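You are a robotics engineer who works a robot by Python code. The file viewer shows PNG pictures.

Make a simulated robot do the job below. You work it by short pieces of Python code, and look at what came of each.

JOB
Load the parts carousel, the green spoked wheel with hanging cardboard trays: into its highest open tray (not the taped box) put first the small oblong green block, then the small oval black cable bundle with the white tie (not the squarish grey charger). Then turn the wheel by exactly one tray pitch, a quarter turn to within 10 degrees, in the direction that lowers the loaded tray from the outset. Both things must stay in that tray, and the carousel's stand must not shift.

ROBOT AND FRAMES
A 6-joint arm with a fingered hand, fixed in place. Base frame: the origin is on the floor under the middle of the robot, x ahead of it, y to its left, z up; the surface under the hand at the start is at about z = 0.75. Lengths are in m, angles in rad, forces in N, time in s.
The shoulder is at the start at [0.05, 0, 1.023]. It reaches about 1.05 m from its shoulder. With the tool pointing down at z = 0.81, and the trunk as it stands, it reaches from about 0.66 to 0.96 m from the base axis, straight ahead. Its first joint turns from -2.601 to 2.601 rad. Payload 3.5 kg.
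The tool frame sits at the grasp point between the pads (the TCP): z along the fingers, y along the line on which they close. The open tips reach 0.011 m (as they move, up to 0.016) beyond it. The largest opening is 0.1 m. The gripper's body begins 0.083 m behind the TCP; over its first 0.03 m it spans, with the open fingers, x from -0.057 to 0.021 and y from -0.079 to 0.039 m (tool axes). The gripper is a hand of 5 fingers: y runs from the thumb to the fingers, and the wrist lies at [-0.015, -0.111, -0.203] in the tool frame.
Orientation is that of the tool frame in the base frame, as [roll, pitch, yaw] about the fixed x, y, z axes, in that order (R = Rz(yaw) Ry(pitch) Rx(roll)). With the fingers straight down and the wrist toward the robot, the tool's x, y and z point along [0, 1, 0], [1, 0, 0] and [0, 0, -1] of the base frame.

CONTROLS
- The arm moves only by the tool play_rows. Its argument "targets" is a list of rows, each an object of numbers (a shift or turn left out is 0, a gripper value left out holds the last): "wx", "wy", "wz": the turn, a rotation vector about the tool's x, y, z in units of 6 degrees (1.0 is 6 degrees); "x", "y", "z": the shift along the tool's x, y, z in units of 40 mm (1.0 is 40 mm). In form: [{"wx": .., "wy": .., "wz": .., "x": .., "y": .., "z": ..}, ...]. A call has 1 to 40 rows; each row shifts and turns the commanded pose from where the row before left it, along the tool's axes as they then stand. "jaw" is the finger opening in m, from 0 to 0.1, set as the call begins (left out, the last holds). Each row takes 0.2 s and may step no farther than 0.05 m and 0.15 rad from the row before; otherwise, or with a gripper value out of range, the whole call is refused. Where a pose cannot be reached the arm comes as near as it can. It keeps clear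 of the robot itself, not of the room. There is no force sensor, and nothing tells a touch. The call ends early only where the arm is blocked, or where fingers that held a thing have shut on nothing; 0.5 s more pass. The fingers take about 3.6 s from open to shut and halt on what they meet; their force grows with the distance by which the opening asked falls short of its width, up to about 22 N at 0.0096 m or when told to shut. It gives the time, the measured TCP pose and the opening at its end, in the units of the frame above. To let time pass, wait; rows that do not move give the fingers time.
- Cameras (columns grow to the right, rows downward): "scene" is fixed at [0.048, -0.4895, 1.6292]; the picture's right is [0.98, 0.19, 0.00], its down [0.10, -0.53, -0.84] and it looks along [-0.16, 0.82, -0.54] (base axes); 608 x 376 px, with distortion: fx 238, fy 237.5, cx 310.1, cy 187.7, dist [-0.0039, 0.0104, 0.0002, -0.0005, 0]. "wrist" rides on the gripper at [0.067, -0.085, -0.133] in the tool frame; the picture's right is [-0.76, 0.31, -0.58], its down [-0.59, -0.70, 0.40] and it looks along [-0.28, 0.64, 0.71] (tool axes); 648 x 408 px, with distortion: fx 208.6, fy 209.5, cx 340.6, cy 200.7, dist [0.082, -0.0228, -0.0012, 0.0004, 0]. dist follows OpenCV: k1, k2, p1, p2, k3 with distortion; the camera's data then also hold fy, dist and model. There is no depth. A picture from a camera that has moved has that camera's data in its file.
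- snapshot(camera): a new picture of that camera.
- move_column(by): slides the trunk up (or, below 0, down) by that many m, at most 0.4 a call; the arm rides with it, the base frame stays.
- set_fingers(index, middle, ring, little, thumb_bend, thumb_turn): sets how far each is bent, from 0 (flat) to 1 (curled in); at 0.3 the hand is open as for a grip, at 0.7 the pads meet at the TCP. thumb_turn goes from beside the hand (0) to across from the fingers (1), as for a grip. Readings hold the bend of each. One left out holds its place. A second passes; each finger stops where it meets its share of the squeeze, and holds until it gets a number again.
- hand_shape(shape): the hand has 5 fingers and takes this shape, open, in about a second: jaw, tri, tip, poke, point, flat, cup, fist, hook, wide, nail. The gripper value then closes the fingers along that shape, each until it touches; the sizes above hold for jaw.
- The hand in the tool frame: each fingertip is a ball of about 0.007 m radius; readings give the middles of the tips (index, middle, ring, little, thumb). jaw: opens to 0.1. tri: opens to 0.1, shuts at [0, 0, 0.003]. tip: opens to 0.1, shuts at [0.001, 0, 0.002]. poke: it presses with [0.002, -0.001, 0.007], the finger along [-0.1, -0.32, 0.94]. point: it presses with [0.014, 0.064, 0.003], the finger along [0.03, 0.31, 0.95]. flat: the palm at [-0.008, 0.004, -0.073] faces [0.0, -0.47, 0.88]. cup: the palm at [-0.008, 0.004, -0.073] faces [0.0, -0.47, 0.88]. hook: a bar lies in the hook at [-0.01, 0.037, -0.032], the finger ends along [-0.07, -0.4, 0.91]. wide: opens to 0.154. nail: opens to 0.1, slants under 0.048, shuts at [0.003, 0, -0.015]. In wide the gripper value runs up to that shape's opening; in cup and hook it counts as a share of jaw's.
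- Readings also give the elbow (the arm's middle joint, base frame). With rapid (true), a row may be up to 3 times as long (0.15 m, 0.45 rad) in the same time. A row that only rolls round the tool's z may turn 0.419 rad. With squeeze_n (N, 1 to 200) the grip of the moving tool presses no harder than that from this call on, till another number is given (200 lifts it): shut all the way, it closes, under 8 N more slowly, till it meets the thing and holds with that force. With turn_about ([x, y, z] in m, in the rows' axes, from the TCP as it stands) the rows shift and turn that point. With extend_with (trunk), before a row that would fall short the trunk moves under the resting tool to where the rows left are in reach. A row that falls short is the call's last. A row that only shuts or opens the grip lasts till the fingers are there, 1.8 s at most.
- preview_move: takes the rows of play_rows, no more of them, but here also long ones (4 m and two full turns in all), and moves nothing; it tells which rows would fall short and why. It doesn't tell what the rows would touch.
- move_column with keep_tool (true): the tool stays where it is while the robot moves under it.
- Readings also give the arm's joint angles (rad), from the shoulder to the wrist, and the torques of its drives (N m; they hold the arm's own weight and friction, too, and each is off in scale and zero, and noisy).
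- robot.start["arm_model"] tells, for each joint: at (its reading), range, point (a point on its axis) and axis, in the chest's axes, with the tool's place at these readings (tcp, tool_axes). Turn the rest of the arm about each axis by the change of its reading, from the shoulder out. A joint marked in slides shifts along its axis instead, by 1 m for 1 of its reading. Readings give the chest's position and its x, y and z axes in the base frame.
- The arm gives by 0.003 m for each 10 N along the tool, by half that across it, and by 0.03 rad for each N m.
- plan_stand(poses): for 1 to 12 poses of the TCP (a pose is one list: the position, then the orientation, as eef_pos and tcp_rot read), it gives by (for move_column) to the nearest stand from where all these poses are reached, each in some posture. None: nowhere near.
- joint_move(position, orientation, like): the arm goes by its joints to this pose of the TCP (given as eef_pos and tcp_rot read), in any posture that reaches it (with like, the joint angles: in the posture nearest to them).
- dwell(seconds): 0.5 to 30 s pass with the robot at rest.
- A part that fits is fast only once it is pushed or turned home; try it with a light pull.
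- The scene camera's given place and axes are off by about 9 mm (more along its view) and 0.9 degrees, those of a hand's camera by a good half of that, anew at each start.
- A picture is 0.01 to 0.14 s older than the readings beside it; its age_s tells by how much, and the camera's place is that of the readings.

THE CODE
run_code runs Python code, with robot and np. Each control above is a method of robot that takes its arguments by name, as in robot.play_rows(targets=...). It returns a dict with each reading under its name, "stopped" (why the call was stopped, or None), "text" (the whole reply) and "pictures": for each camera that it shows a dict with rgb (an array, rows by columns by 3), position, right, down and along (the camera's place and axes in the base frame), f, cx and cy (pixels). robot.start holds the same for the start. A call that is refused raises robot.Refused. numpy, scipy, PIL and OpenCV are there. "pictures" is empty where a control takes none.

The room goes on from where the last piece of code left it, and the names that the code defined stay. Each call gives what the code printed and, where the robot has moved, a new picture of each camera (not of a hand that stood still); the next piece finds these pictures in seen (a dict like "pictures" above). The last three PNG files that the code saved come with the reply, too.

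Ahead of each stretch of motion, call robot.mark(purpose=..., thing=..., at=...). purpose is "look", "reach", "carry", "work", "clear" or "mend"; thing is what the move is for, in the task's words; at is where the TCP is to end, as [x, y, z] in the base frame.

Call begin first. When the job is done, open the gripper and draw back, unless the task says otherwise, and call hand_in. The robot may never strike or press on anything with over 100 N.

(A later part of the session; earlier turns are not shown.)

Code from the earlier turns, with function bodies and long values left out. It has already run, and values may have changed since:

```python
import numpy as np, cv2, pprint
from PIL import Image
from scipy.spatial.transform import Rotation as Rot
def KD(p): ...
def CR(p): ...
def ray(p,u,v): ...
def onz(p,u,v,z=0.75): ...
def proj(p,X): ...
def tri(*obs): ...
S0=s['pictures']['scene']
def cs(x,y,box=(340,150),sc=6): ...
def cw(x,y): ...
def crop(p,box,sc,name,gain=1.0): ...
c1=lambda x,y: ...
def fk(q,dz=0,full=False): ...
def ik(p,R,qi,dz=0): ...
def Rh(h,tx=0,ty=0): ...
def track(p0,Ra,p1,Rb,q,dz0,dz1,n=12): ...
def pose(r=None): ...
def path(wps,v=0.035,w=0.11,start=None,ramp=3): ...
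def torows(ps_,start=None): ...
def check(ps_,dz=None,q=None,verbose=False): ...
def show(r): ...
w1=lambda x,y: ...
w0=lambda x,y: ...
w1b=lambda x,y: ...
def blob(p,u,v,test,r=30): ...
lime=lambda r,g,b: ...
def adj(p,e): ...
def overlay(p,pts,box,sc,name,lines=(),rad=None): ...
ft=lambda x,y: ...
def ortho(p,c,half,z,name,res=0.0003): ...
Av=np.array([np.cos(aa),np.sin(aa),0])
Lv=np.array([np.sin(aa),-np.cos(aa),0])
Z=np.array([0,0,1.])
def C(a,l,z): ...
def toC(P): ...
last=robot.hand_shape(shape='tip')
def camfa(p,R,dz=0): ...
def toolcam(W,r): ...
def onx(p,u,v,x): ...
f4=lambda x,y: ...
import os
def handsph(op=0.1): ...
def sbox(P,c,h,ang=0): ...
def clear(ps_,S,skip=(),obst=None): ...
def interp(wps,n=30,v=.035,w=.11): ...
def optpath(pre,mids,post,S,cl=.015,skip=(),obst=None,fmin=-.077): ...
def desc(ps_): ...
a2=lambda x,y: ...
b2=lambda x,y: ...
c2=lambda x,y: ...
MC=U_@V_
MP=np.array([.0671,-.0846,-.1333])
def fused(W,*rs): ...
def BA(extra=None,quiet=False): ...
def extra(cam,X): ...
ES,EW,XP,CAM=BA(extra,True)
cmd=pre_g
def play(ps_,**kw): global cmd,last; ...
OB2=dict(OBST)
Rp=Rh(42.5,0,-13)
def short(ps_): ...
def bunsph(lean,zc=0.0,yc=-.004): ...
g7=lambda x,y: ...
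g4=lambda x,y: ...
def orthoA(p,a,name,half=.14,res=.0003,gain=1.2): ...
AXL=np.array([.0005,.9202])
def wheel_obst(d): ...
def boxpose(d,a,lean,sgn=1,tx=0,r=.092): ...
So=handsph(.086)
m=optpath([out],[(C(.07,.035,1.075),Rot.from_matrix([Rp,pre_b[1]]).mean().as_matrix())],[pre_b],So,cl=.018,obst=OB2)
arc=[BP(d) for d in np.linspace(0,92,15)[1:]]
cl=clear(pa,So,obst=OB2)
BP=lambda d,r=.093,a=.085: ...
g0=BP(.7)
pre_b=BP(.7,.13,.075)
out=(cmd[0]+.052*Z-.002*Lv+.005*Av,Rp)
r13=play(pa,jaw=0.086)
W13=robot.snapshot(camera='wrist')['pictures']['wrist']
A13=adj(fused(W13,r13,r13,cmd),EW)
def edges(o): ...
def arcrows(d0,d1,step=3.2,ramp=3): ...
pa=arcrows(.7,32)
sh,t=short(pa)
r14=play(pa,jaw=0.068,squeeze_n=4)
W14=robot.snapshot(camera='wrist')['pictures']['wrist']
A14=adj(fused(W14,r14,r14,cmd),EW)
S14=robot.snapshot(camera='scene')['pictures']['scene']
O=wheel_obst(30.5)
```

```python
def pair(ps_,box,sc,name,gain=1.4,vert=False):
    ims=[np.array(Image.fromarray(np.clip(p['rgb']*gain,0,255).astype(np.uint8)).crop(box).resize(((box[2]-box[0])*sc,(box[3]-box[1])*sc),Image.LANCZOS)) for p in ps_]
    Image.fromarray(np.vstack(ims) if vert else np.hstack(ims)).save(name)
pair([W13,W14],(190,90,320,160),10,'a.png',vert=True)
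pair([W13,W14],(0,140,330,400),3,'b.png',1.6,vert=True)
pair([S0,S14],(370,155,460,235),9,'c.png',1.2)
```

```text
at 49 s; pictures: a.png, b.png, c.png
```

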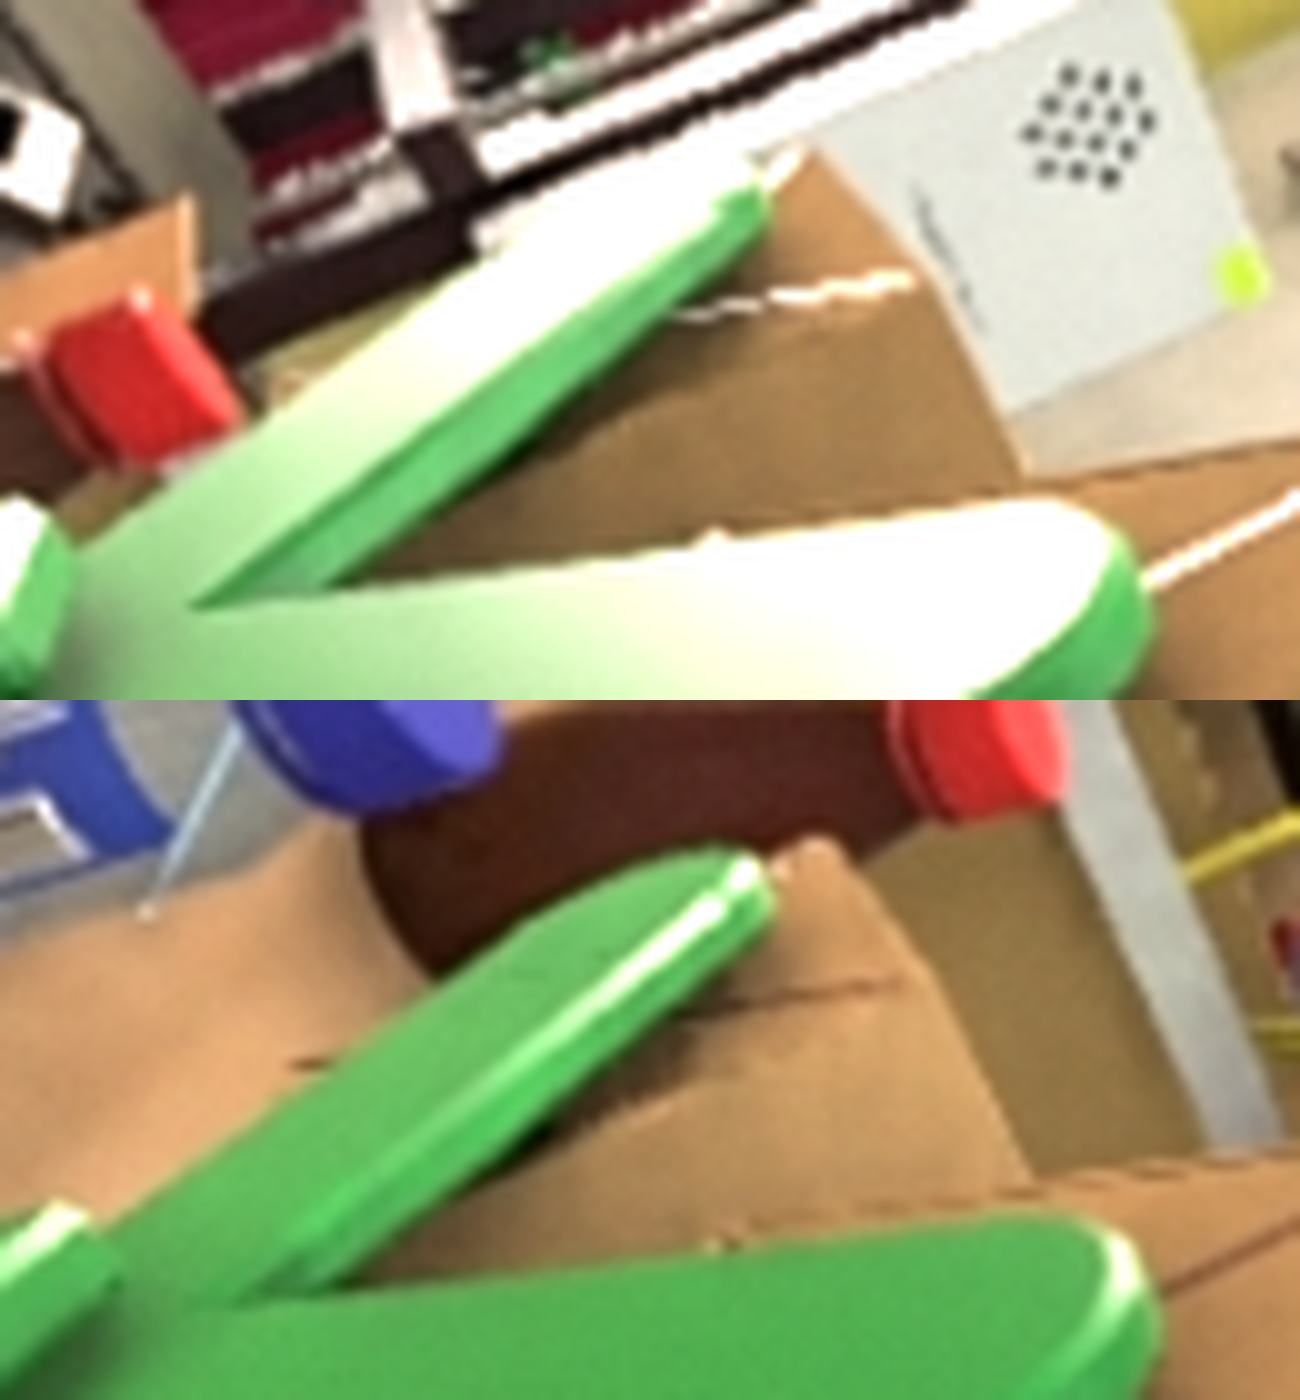

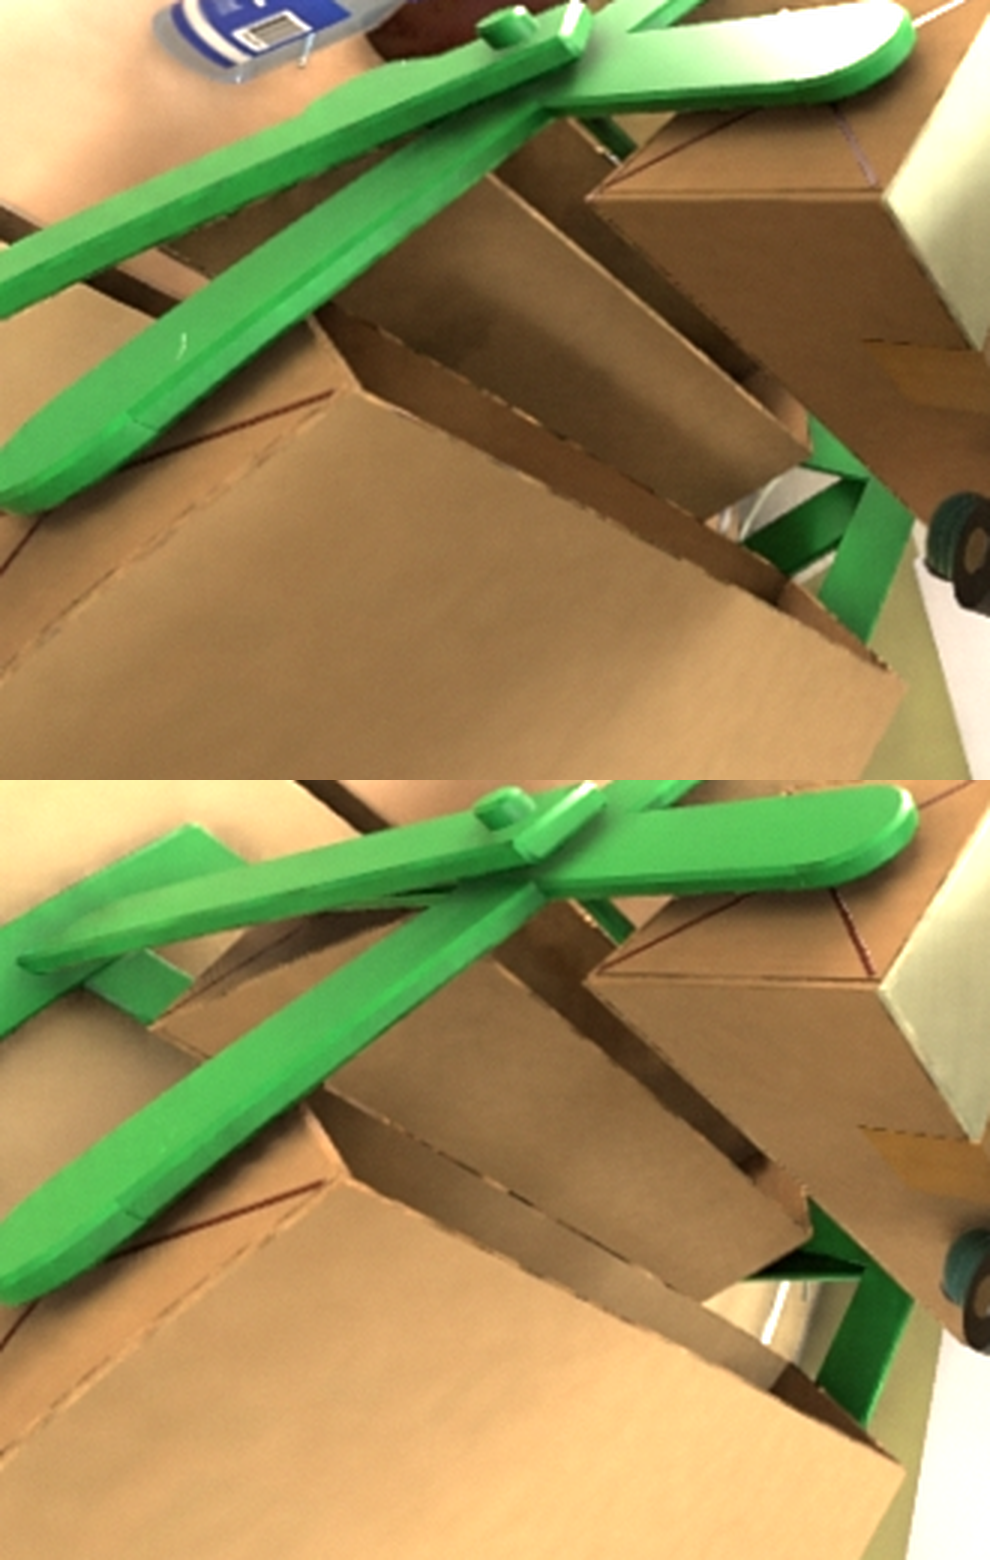

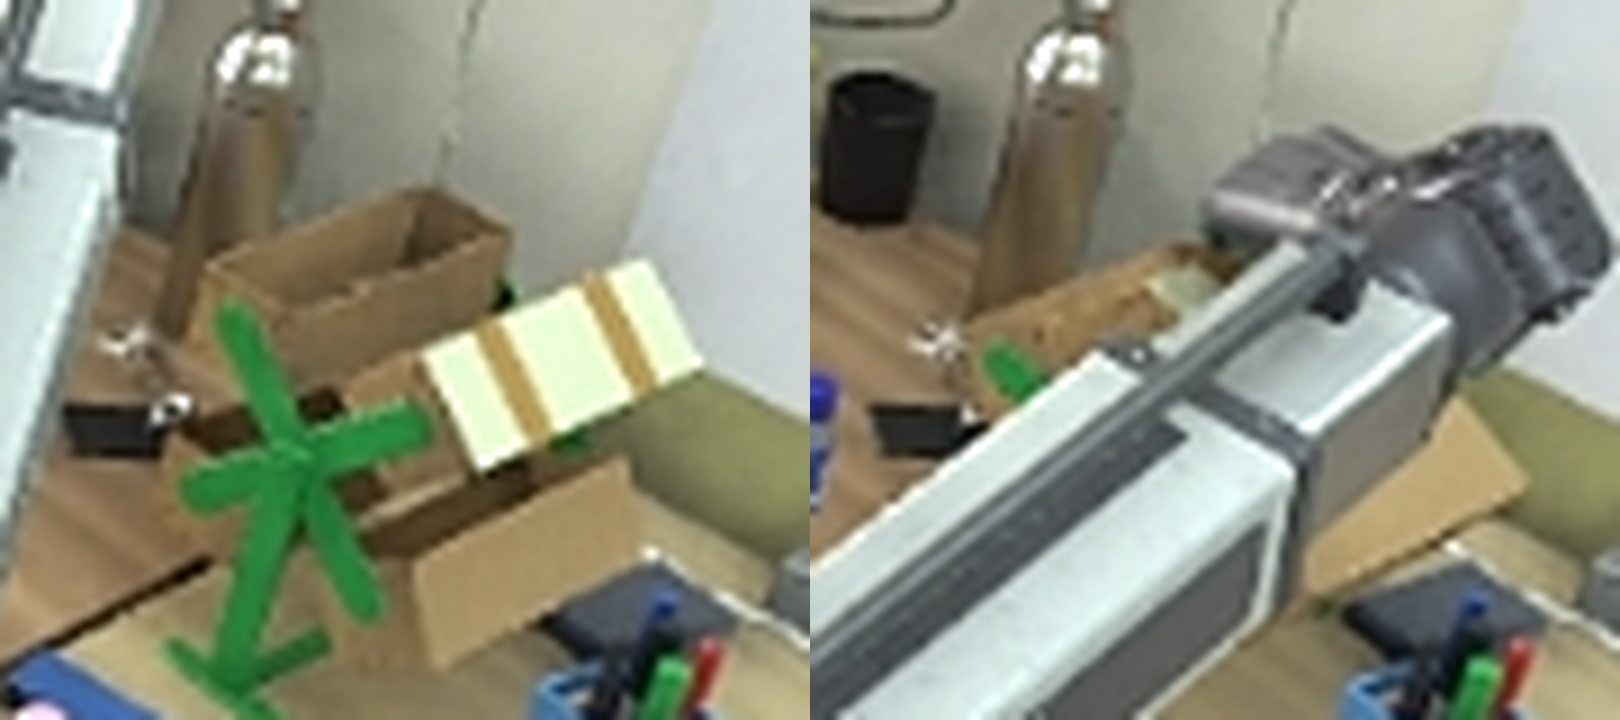

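```python
def rotw(P,d):
    Q=toC(P);c,s_=np.cos(np.radians(d)),np.sin(np.radians(d));v=(Q[:,1:]-AXL)@np.array([[c,s_],[-s_,c]])+AXL
    return np.array([C(a,l,z) for a,(l,z) in zip(Q[:,0],v)])
def fitang(cam,obs):
    ds=np.arange(-5,110,.1);P=np.array([XP[k] for k in obs]);U=np.array(list(obs.values()))
    e=[np.sqrt(np.mean((proj(cam,rotw(P,d))-U)**2)) for d in ds];return round(ds[np.argmin(e)],1),round(min(e),1)
h13=lambda x,y: cs(x,y,(150,0),3);h14=lambda x,y: cs(x,y,(100,0),3)
print(fitang(A13,{'boxNT':h13(568,392),'boxNL':h13(433,620),'boxFL':h13(686,1030)}))
d14=fitang(A14,{'boxNT':h14(727,394),'boxNL':h14(578,627),'boxFL':h14(838,1037)});print(d14)
assert abs(d14[0]-32)<2
pa=arcrows(32,87-(d14[0]-32),step=2.0,ramp=4);check(pa);sh,t=short(pa);assert not sh
robot.mark(purpose='work',thing='the wheel of the parts carousel',at=pa[-1][0].tolist())
r15=play(pa)
W15=robot.snapshot(camera='wrist')['pictures']['wrist'];A15=adj(fused(W15,r15,r15,cmd),EW)
S15=robot.snapshot(camera='scene')['pictures']['scene']
O=wheel_obst(0);LN=[rotw(np.array(edges(O[k])[0]),87) for k in('box','top','btray')]
overlay(A15,[XP['axle'],XP['ft0'],XP['ft1']],(0,0,450,408),3,'a.png',lines=LN[:2])
overlay(adj(S15,ES),[XP['axle'],XP['footR'],XP['footL']],(360,155,460,255),10,'b.png',lines=LN)
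```

```text
(np.float64(0.4), np.float64(1.1))
(np.float64(31.8), np.float64(1.8))
rows 32 min margin 0.0826 q end [-1.2467  1.8353  0.      0.164  -0.2386 -1.4222 -1.4824]
{'stopped': None, 'time_s': 55.8, 'eef_pos': [0.3519, 0.629, 0.9898], 'tcp_rot': [-2.286, 0.427, -1.954], 'opening': 0.0661, 'shape': 'tip', 'bend': [0.43, 0.92, 0.94, 0.96, 0.42, 1.0], 'fingertips': [[-0.0006, 0.0385, 0.0026], [-0.0086, -0.0124, -0.0339], [-0.023, -0.0179, -0.042], [-0.0335, -0.017, -0.0494], [-0.0002, -0.042, 0.0035]], 'joint angles': [-1.241, 1.84, 0.0, 0.162, -0.232, -1.426, -1.487], 'joint torques': [-0.94, 17.34, -0.62, 5.36, -0.36, 0.29, 0.28], 'chest position': [-0.0016, 0.0027, 1.0229]}
err [ 0.0012 -0.0008  0.0015] [ 0.0017 -0.0037 -0.0004]
at 56 s; pictures: scene, wrist, a.png, b.png
```

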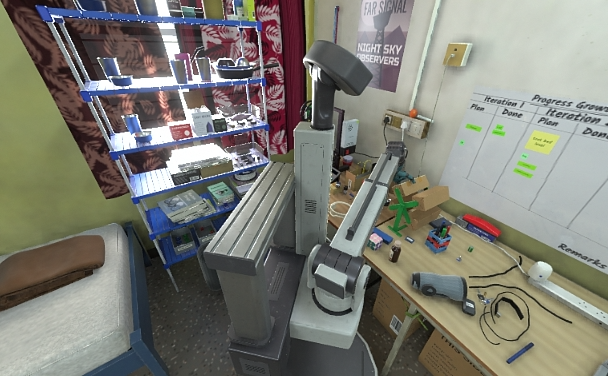

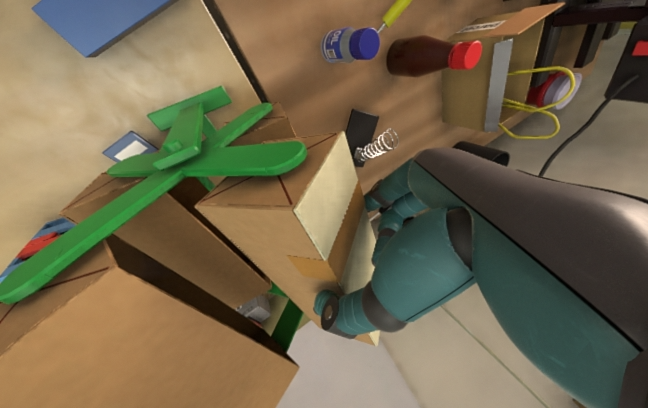

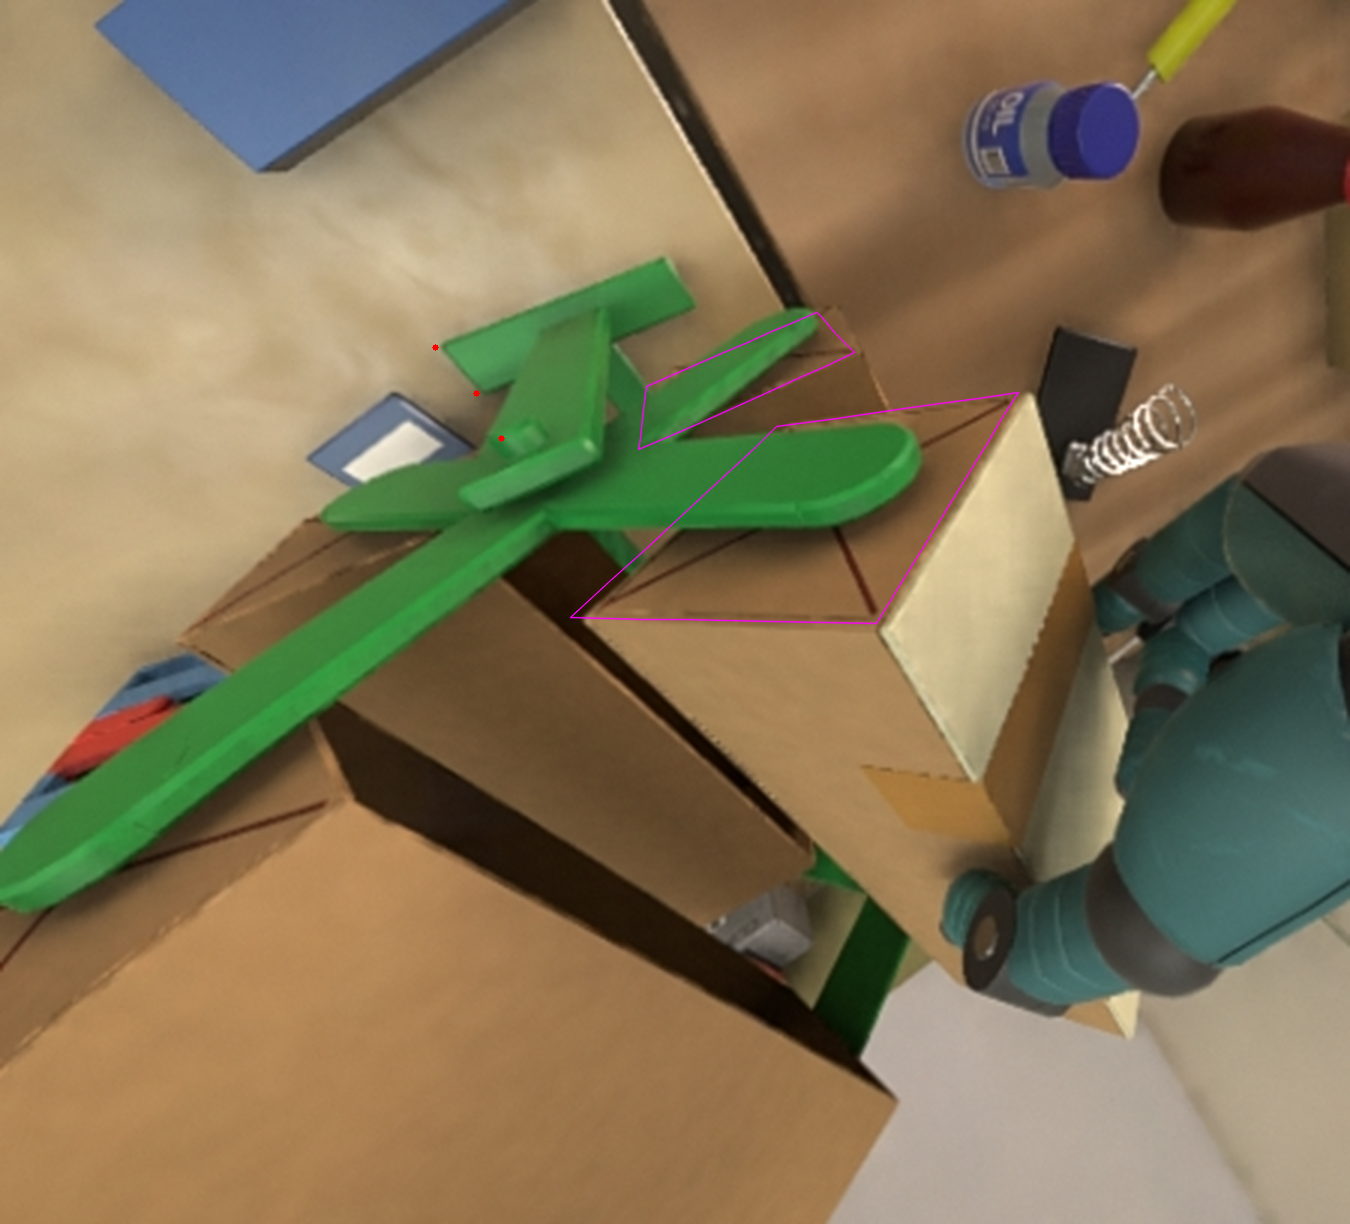

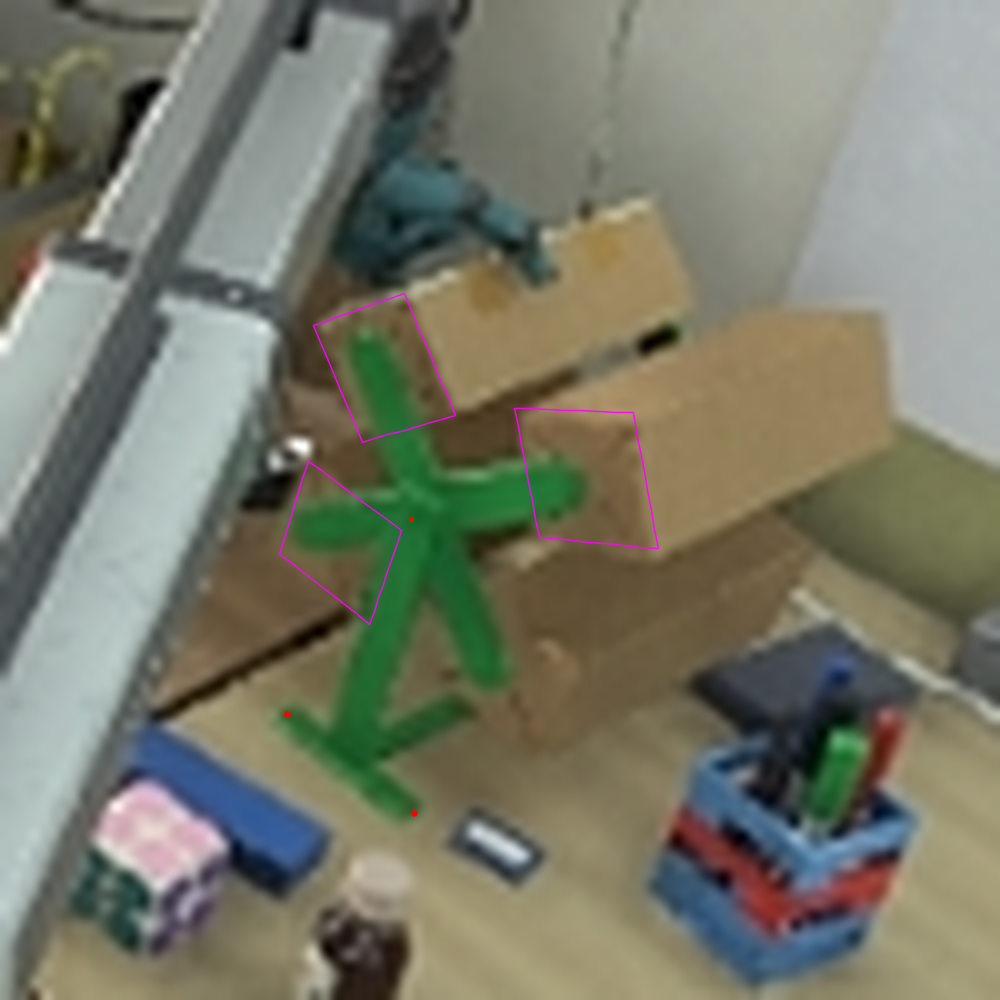

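```python
h15=lambda x,y: cs(x,y,(0,0),3)
print(fitang(A15,{'boxNT':h15(1029,392),'boxNL':h15(880,627),'boxFL':h15(1133,1040)}))
def shift(a,b,box):
    g=lambda p:(p['rgb'][box[1]:box[3],box[0]:box[2]].astype(np.float32)@np.array([1,0,0],np.float32))
    M=np.eye(2,3,dtype=np.float32);cc,M=cv2.findTransformECC(g(a),g(b),M,cv2.MOTION_TRANSLATION,(3,200,1e-6),None,1);return round(cc,3),M[:,2]
print('foot shift px',shift(S0,S15,(386,221,403,239)))
print('sauce',toC(tri((A15,472,54),(CAM['W1'],175,76))[0]),'oil',toC(tri((A15,368,43),(CAM['W1'],174,149))[0]),'handle',toC(tri((A15,575,85),(A14,337,108))[0]))
tg=np.array([C(a,-.04,z) for a,z in((.03,.84),(.075,.84),(.13,.838),(.16,.838))])
def camat(p,R):
    q=dict(W15);q['position']=p+R@MP;q['right'],q['down'],q['along']=MC@R.T;return adj(q,EW)
for da,dl,dz in((-.04,-.16,.04),(-.04,-.22,.03),(-.08,-.24,.02),(-.1,-.26,.02)):
  for yaw,roll in((0,0),(-20,0),(-20,12),(-35,10)):
    R=Rot.from_rotvec(Z*np.radians(yaw)).as_matrix()@Rot.from_rotvec(-Av*np.radians(roll)).as_matrix()@cmd[1];p=cmd[0]+da*Av+dl*Lv+dz*Z
    c=camat(p,R);cc=toC(c['position'])[0];q,mm=ik(p,R,np.array(last['joint angles']))
    print((da,dl,dz),yaw,roll,'cam',cc.round(3),'depth seen %.3f'%(.06*(-.079-cc[1])/(cc[2]-.898)),proj(c,tg).round().tolist(),'m %.3f f %.3f'%(mm,camfa(p,R)[0]))
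```

```text
(np.float64(86.5), np.float64(2.4))
foot shift px (0.934, array([-0.3847, -0.3878], dtype=float32))
sauce [[ 0.0456 -0.3253  0.8778]] oil [[-0.0092 -0.2031  0.851 ]] handle [[ 0.1461 -0.4907  0.9187]]
(-0.04, -0.16, 0.04) 0 0 cam [-0.087 -0.212  1.132] depth seen 0.034 [[136.0, 223.0], [168.0, 245.0], [198.0, 265.0], [212.0, 274.0]] m 0.098 f -0.080
(-0.04, -0.16, 0.04) -20 0 cam [-0.084 -0.258  1.132] depth seen 0.046 [[185.0, 250.0], [216.0, 260.0], [247.0, 269.0], [261.0, 273.0]] m 0.062 f -0.083
(-0.04, -0.16, 0.04) -20 12 cam [-0.077 -0.278  1.132] depth seen 0.051 [[215.0, 221.0], [241.0, 233.0], [267.0, 245.0], [279.0, 251.0]] m 0.030 f -0.093
(-0.04, -0.16, 0.04) -35 10 cam [-0.061 -0.305  1.133] depth seen 0.058 [[240.0, 237.0], [266.0, 243.0], [292.0, 249.0], [305.0, 252.0]] m 0.004 f -0.090
(-0.04, -0.22, 0.03) 0 0 cam [-0.087 -0.272  1.122] depth seen 0.052 [[75.0, 257.0], [115.0, 277.0], [154.0, 295.0], [172.0, 303.0]] m 0.061 f -0.079
(-0.04, -0.22, 0.03) -20 0 cam [-0.084 -0.318  1.122] depth seen 0.064 [[153.0, 287.0], [188.0, 293.0], [222.0, 298.0], [238.0, 301.0]] m 0.024 f -0.081
(-0.04, -0.22, 0.03) -20 12 cam [-0.077 -0.338  1.122] depth seen 0.069 [[188.0, 248.0], [216.0, 258.0], [244.0, 268.0], [257.0, 273.0]] m -0.010 f -0.092
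(-0.04, -0.22, 0.03) -35 10 cam [-0.061 -0.365  1.123] depth seen 0.076 [[224.0, 265.0], [250.0, 269.0], [278.0, 273.0], [291.0, 275.0]] m -0.035 f -0.088
(-0.08, -0.24, 0.02) 0 0 cam [-0.127 -0.292  1.112] depth seen 0.060 [[90.0, 292.0], [126.0, 307.0], [162.0, 320.0], [178.0, 327.0]] m 0.075 f -0.080
(-0.08, -0.24, 0.02) -20 0 cam [-0.124 -0.338  1.112] depth seen 0.073 [[174.0, 308.0], [205.0, 312.0], [236.0, 315.0], [250.0, 317.0]] m 0.038 f -0.080
(-0.08, -0.24, 0.02) -20 12 cam [-0.117 -0.358  1.112] depth seen 0.078 [[203.0, 268.0], [228.0, 277.0], [254.0, 284.0], [266.0, 289.0]] m 0.003 f -0.092
(-0.08, -0.24, 0.02) -35 10 cam [-0.101 -0.385  1.113] depth seen 0.085 [[242.0, 280.0], [266.0, 283.0], [291.0, 286.0], [303.0, 287.0]] m -0.022 f -0.086
(-0.1, -0.26, 0.02) 0 0 cam [-0.147 -0.312  1.112] depth seen 0.066 [[89.0, 309.0], [124.0, 322.0], [159.0, 334.0], [175.0, 339.0]] m 0.072 f -0.080
(-0.1, -0.26, 0.02) -20 0 cam [-0.144 -0.358  1.112] depth seen 0.078 [[179.0, 319.0], [208.0, 322.0], [238.0, 325.0], [251.0, 326.0]] m 0.035 f -0.079
(-0.1, -0.26, 0.02) -20 12 cam [-0.137 -0.378  1.112] depth seen 0.084 [[207.0, 279.0], [231.0, 286.0], [255.0, 293.0], [267.0, 296.0]] m -0.001 f -0.091
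(-0.1, -0.26, 0.02) -35 10 cam [-0.121 -0.405  1.113] depth seen 0.091 [[248.0, 288.0], [270.0, 291.0], [294.0, 293.0], [306.0, 294.0]] m -0.024 f -0.086
at 56 s; pictures: none, as the robot has not moved
```

```python
R=cmd[1];o1=(cmd[0]+BP(87,.128)[0]-BP(87)[0],R);end=(cmd[0]-.06*Av-.215*Lv+.035*Z,R)
pa=[cmd,cmd]+path([o1,end],v=.03,start=cmd,ramp=4);check(pa);sh,t=short(pa);print(t);assert not sh
robot.mark(purpose='clear',thing='the wheel of the parts carousel',at=end[0].tolist())
r16=play(pa,jaw=0.1)
W16=robot.snapshot(camera='wrist')['pictures']['wrist'];A16=adj(fused(W16,r16,r16,cmd),EW)
S16=robot.snapshot(camera='scene')['pictures']['scene']
crop(W16,(0,190,280,408),5,'a.png',1.6)
pair([S0,S16],(360,155,460,265),8,'b.png',1.1)
```

```text
rows 14 min margin 0.0756 q end [-1.5587  1.8507  0.      0.2561 -0.3509 -1.5248 -1.1981]
every row is in reach
fingertips at the last pose, as now bent (base frame): [[0.146, 0.768, 0.996], [0.145, 0.749, 1.057], [0.146, 0.758, 1.072], [0.142, 0.767, 1.08], [0.186, 0.725, 1.052]]
{'stopped': None, 'time_s': 60.3, 'eef_pos': [0.164, 0.7472, 1.0266], 'tcp_rot': [-2.286, 0.427, -1.954], 'opening': 0.0999, 'shape': 'tip', 'bend': [0.3, 0.91, 0.94, 0.96, 0.27, 0.98], 'fingertips': [[0.0015, 0.0548, -0.0003], [-0.009, -0.0107, -0.0314], [-0.0227, -0.0168, -0.0416], [-0.0327, -0.0169, -0.0493], [-0.0007, -0.0583, 0.0033]], 'joint angles': [-1.553, 1.857, 0.0, 0.253, -0.346, -1.529, -1.203], 'joint torques': [-0.33, 20.75, -0.94, 5.15, -0.39, 0.32, 0.25], 'chest position': [-0.0009, 0.0017, 1.023]}
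err [ 0.0027 -0.0006  0.0033] [ 0.0017 -0.0037 -0.0004]
at 60 s; pictures: scene, wrist, a.png, b.png
```

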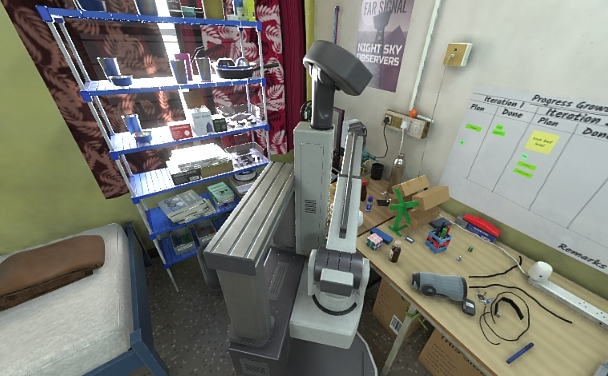

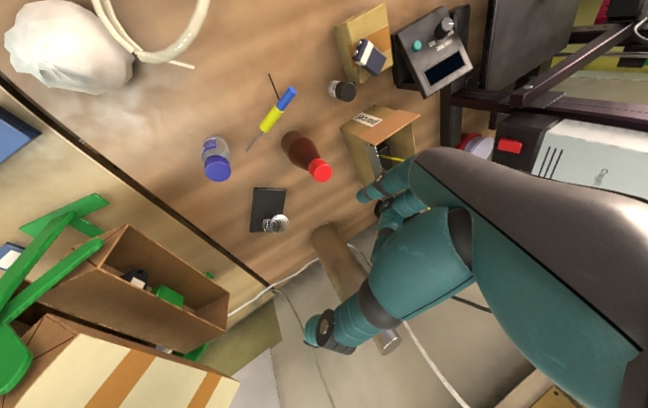

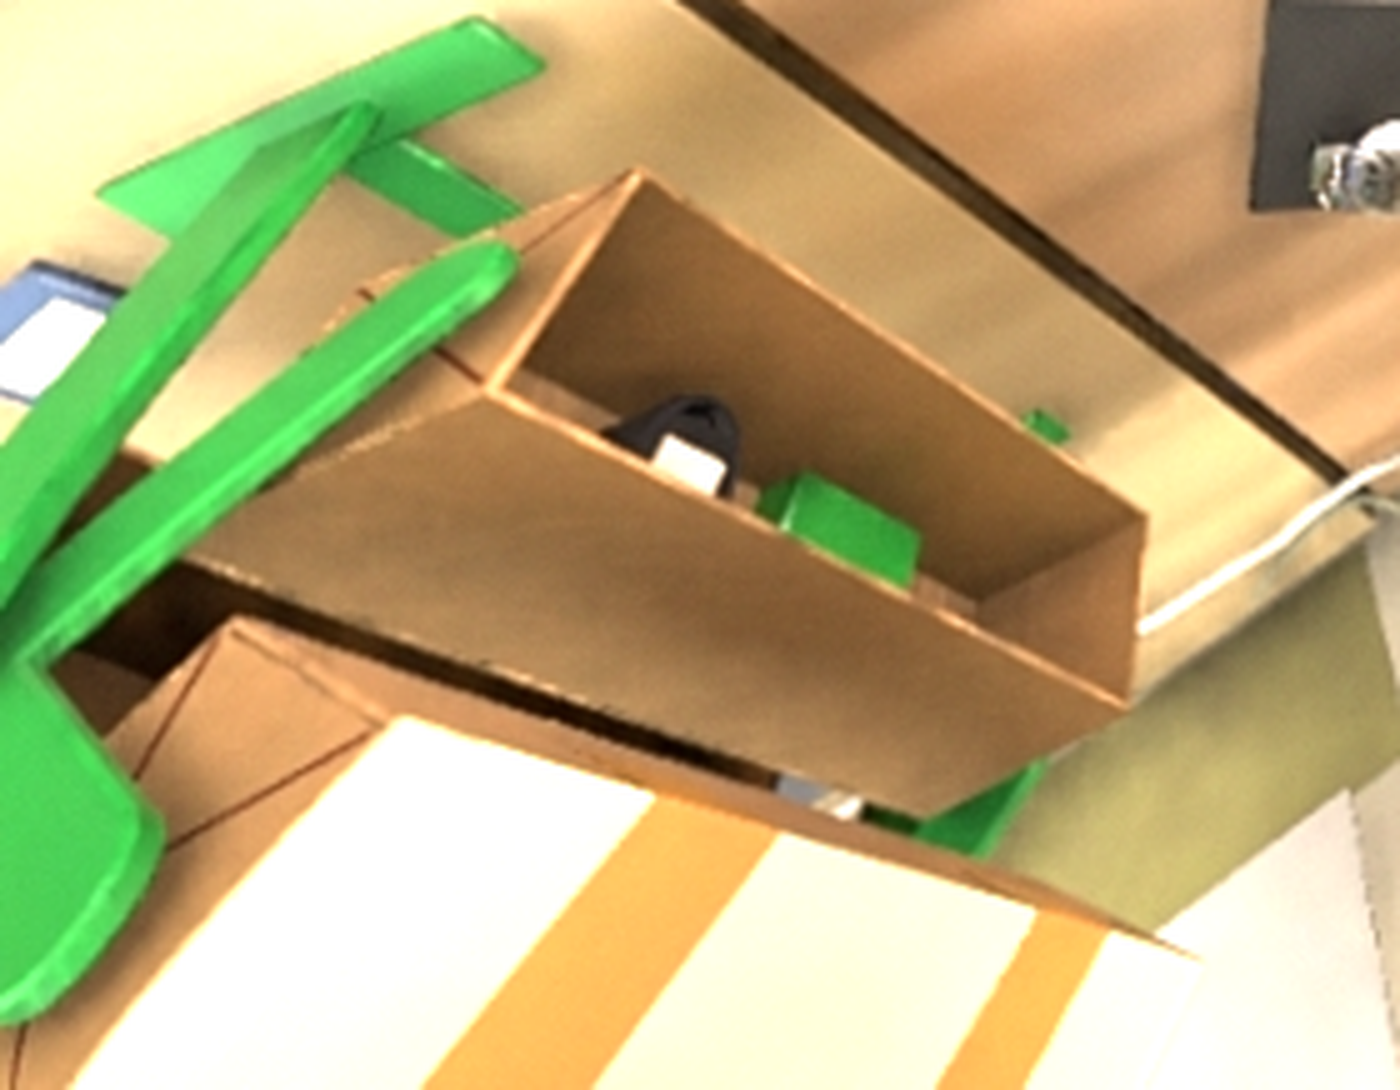

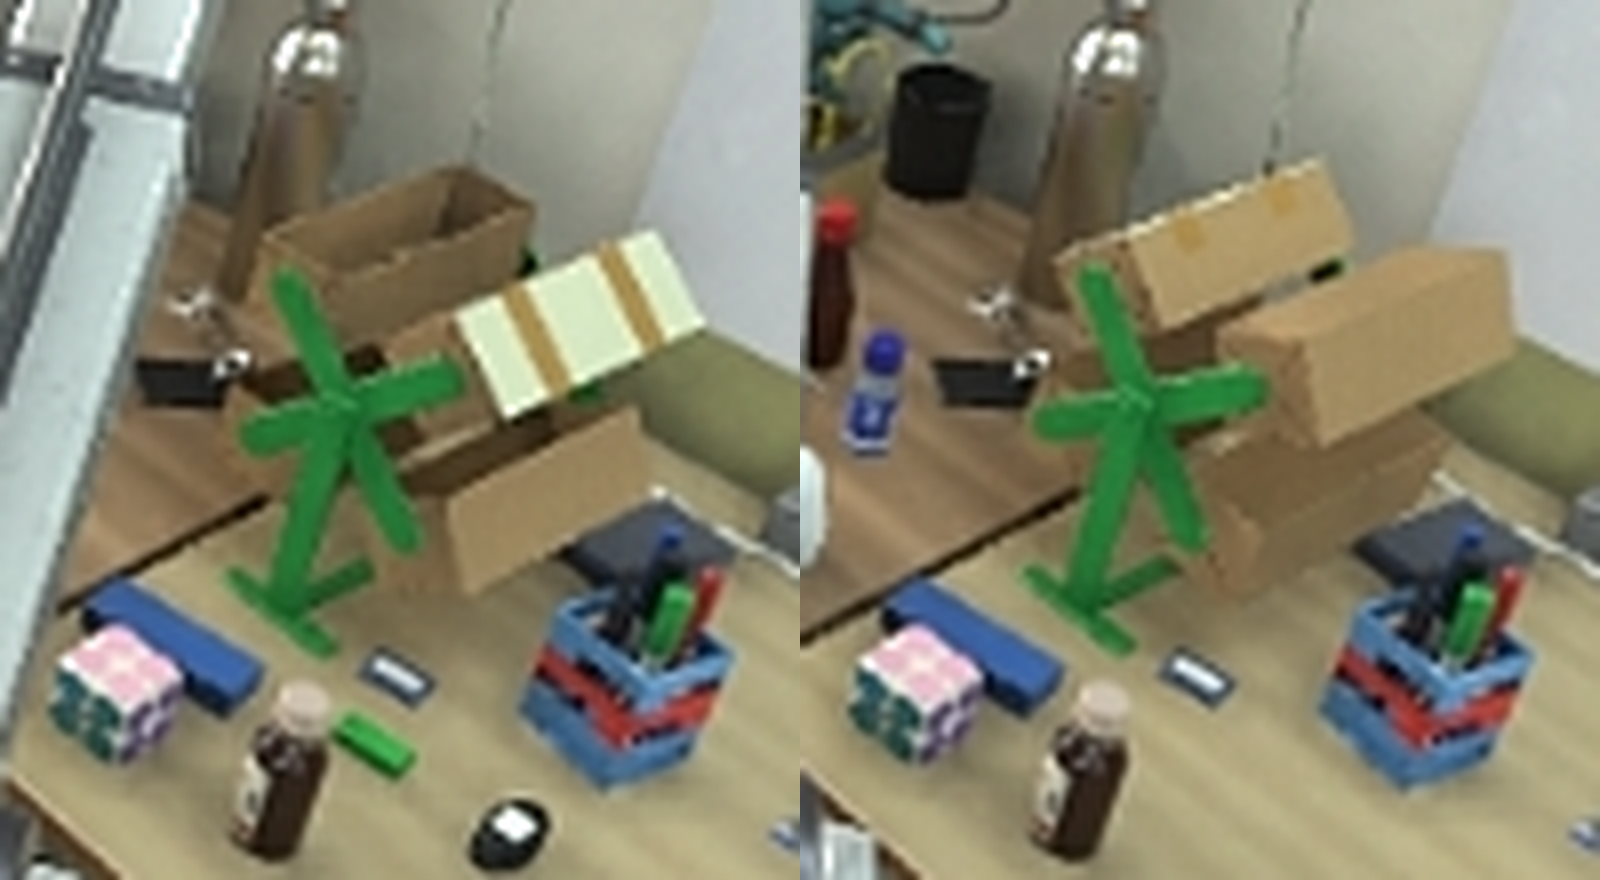

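```python
h16=lambda x,y: cs(x,y,(0,190),5)
print('angle',fitang(A16,{'rimNL':h16(638,168),'rimNR':h16(485,397),'rimFL':h16(1147,516),'rimFR':h16(1130,709),'boxNT':h16(400,715),'boxFT':h16(1204,960)}))
for nm,b in(('foot',(386,223,403,239)),('post',(391,212,403,228)),('sd',(403,233,417,246)),('cube',(364,226,394,252)),('bottle',(387,240,401,264)),('pens',(424,226,453,256))):
    print(nm,[shift(S0,S,b) for S in(S15,S16)])
ims=[]
for c in(CAM['W1'],A14,A15,A16):
    ortho(c,(.345,.495),.075,.757,'t.png',.00025);ims.append(np.array(Image.open('t.png')))
os.remove('t.png');Image.fromarray(np.vstack([np.hstack(ims[:2]),np.hstack(ims[2:])])).save('a.png')
```

```text
angle (np.float64(86.1), np.float64(1.8))
foot [(0.921, array([-0.4048, -0.3836], dtype=float32)), (0.918, array([-0.4127, -0.4013], dtype=float32))]
post [(0.894, array([-0.3711, -0.1222], dtype=float32)), (0.901, array([-0.3677, -0.1091], dtype=float32))]
sd [(0.85, array([0.0524, 0.0732], dtype=float32)), (0.865, array([0.0533, 0.0724], dtype=float32))]
cube [(0.888, array([0.2534, 0.1478], dtype=float32)), (0.983, array([-0.003 , -0.0296], dtype=float32))]
bottle [(0.999, array([-0.0051,  0.0203], dtype=float32)), (0.999, array([0.0051, 0.0054], dtype=float32))]
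pens [(0.981, array([0.0512, 0.0042], dtype=float32)), (0.978, array([0.035 , 0.0219], dtype=float32))]
at 60 s; pictures: a.png
```

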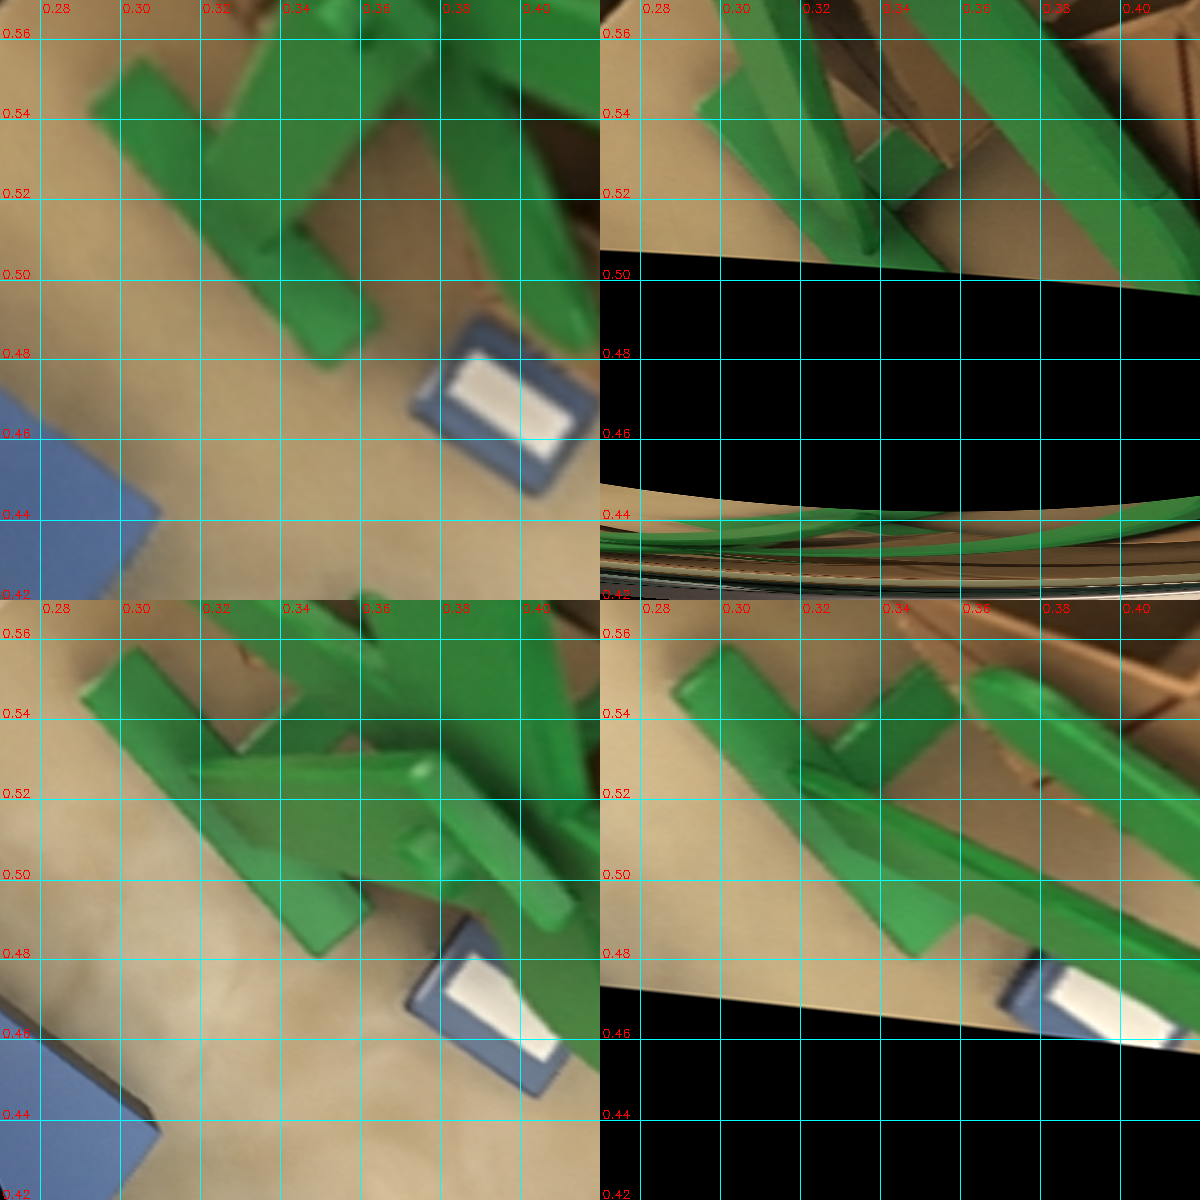

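Request:
hand_in()

```text
Handed in.
```

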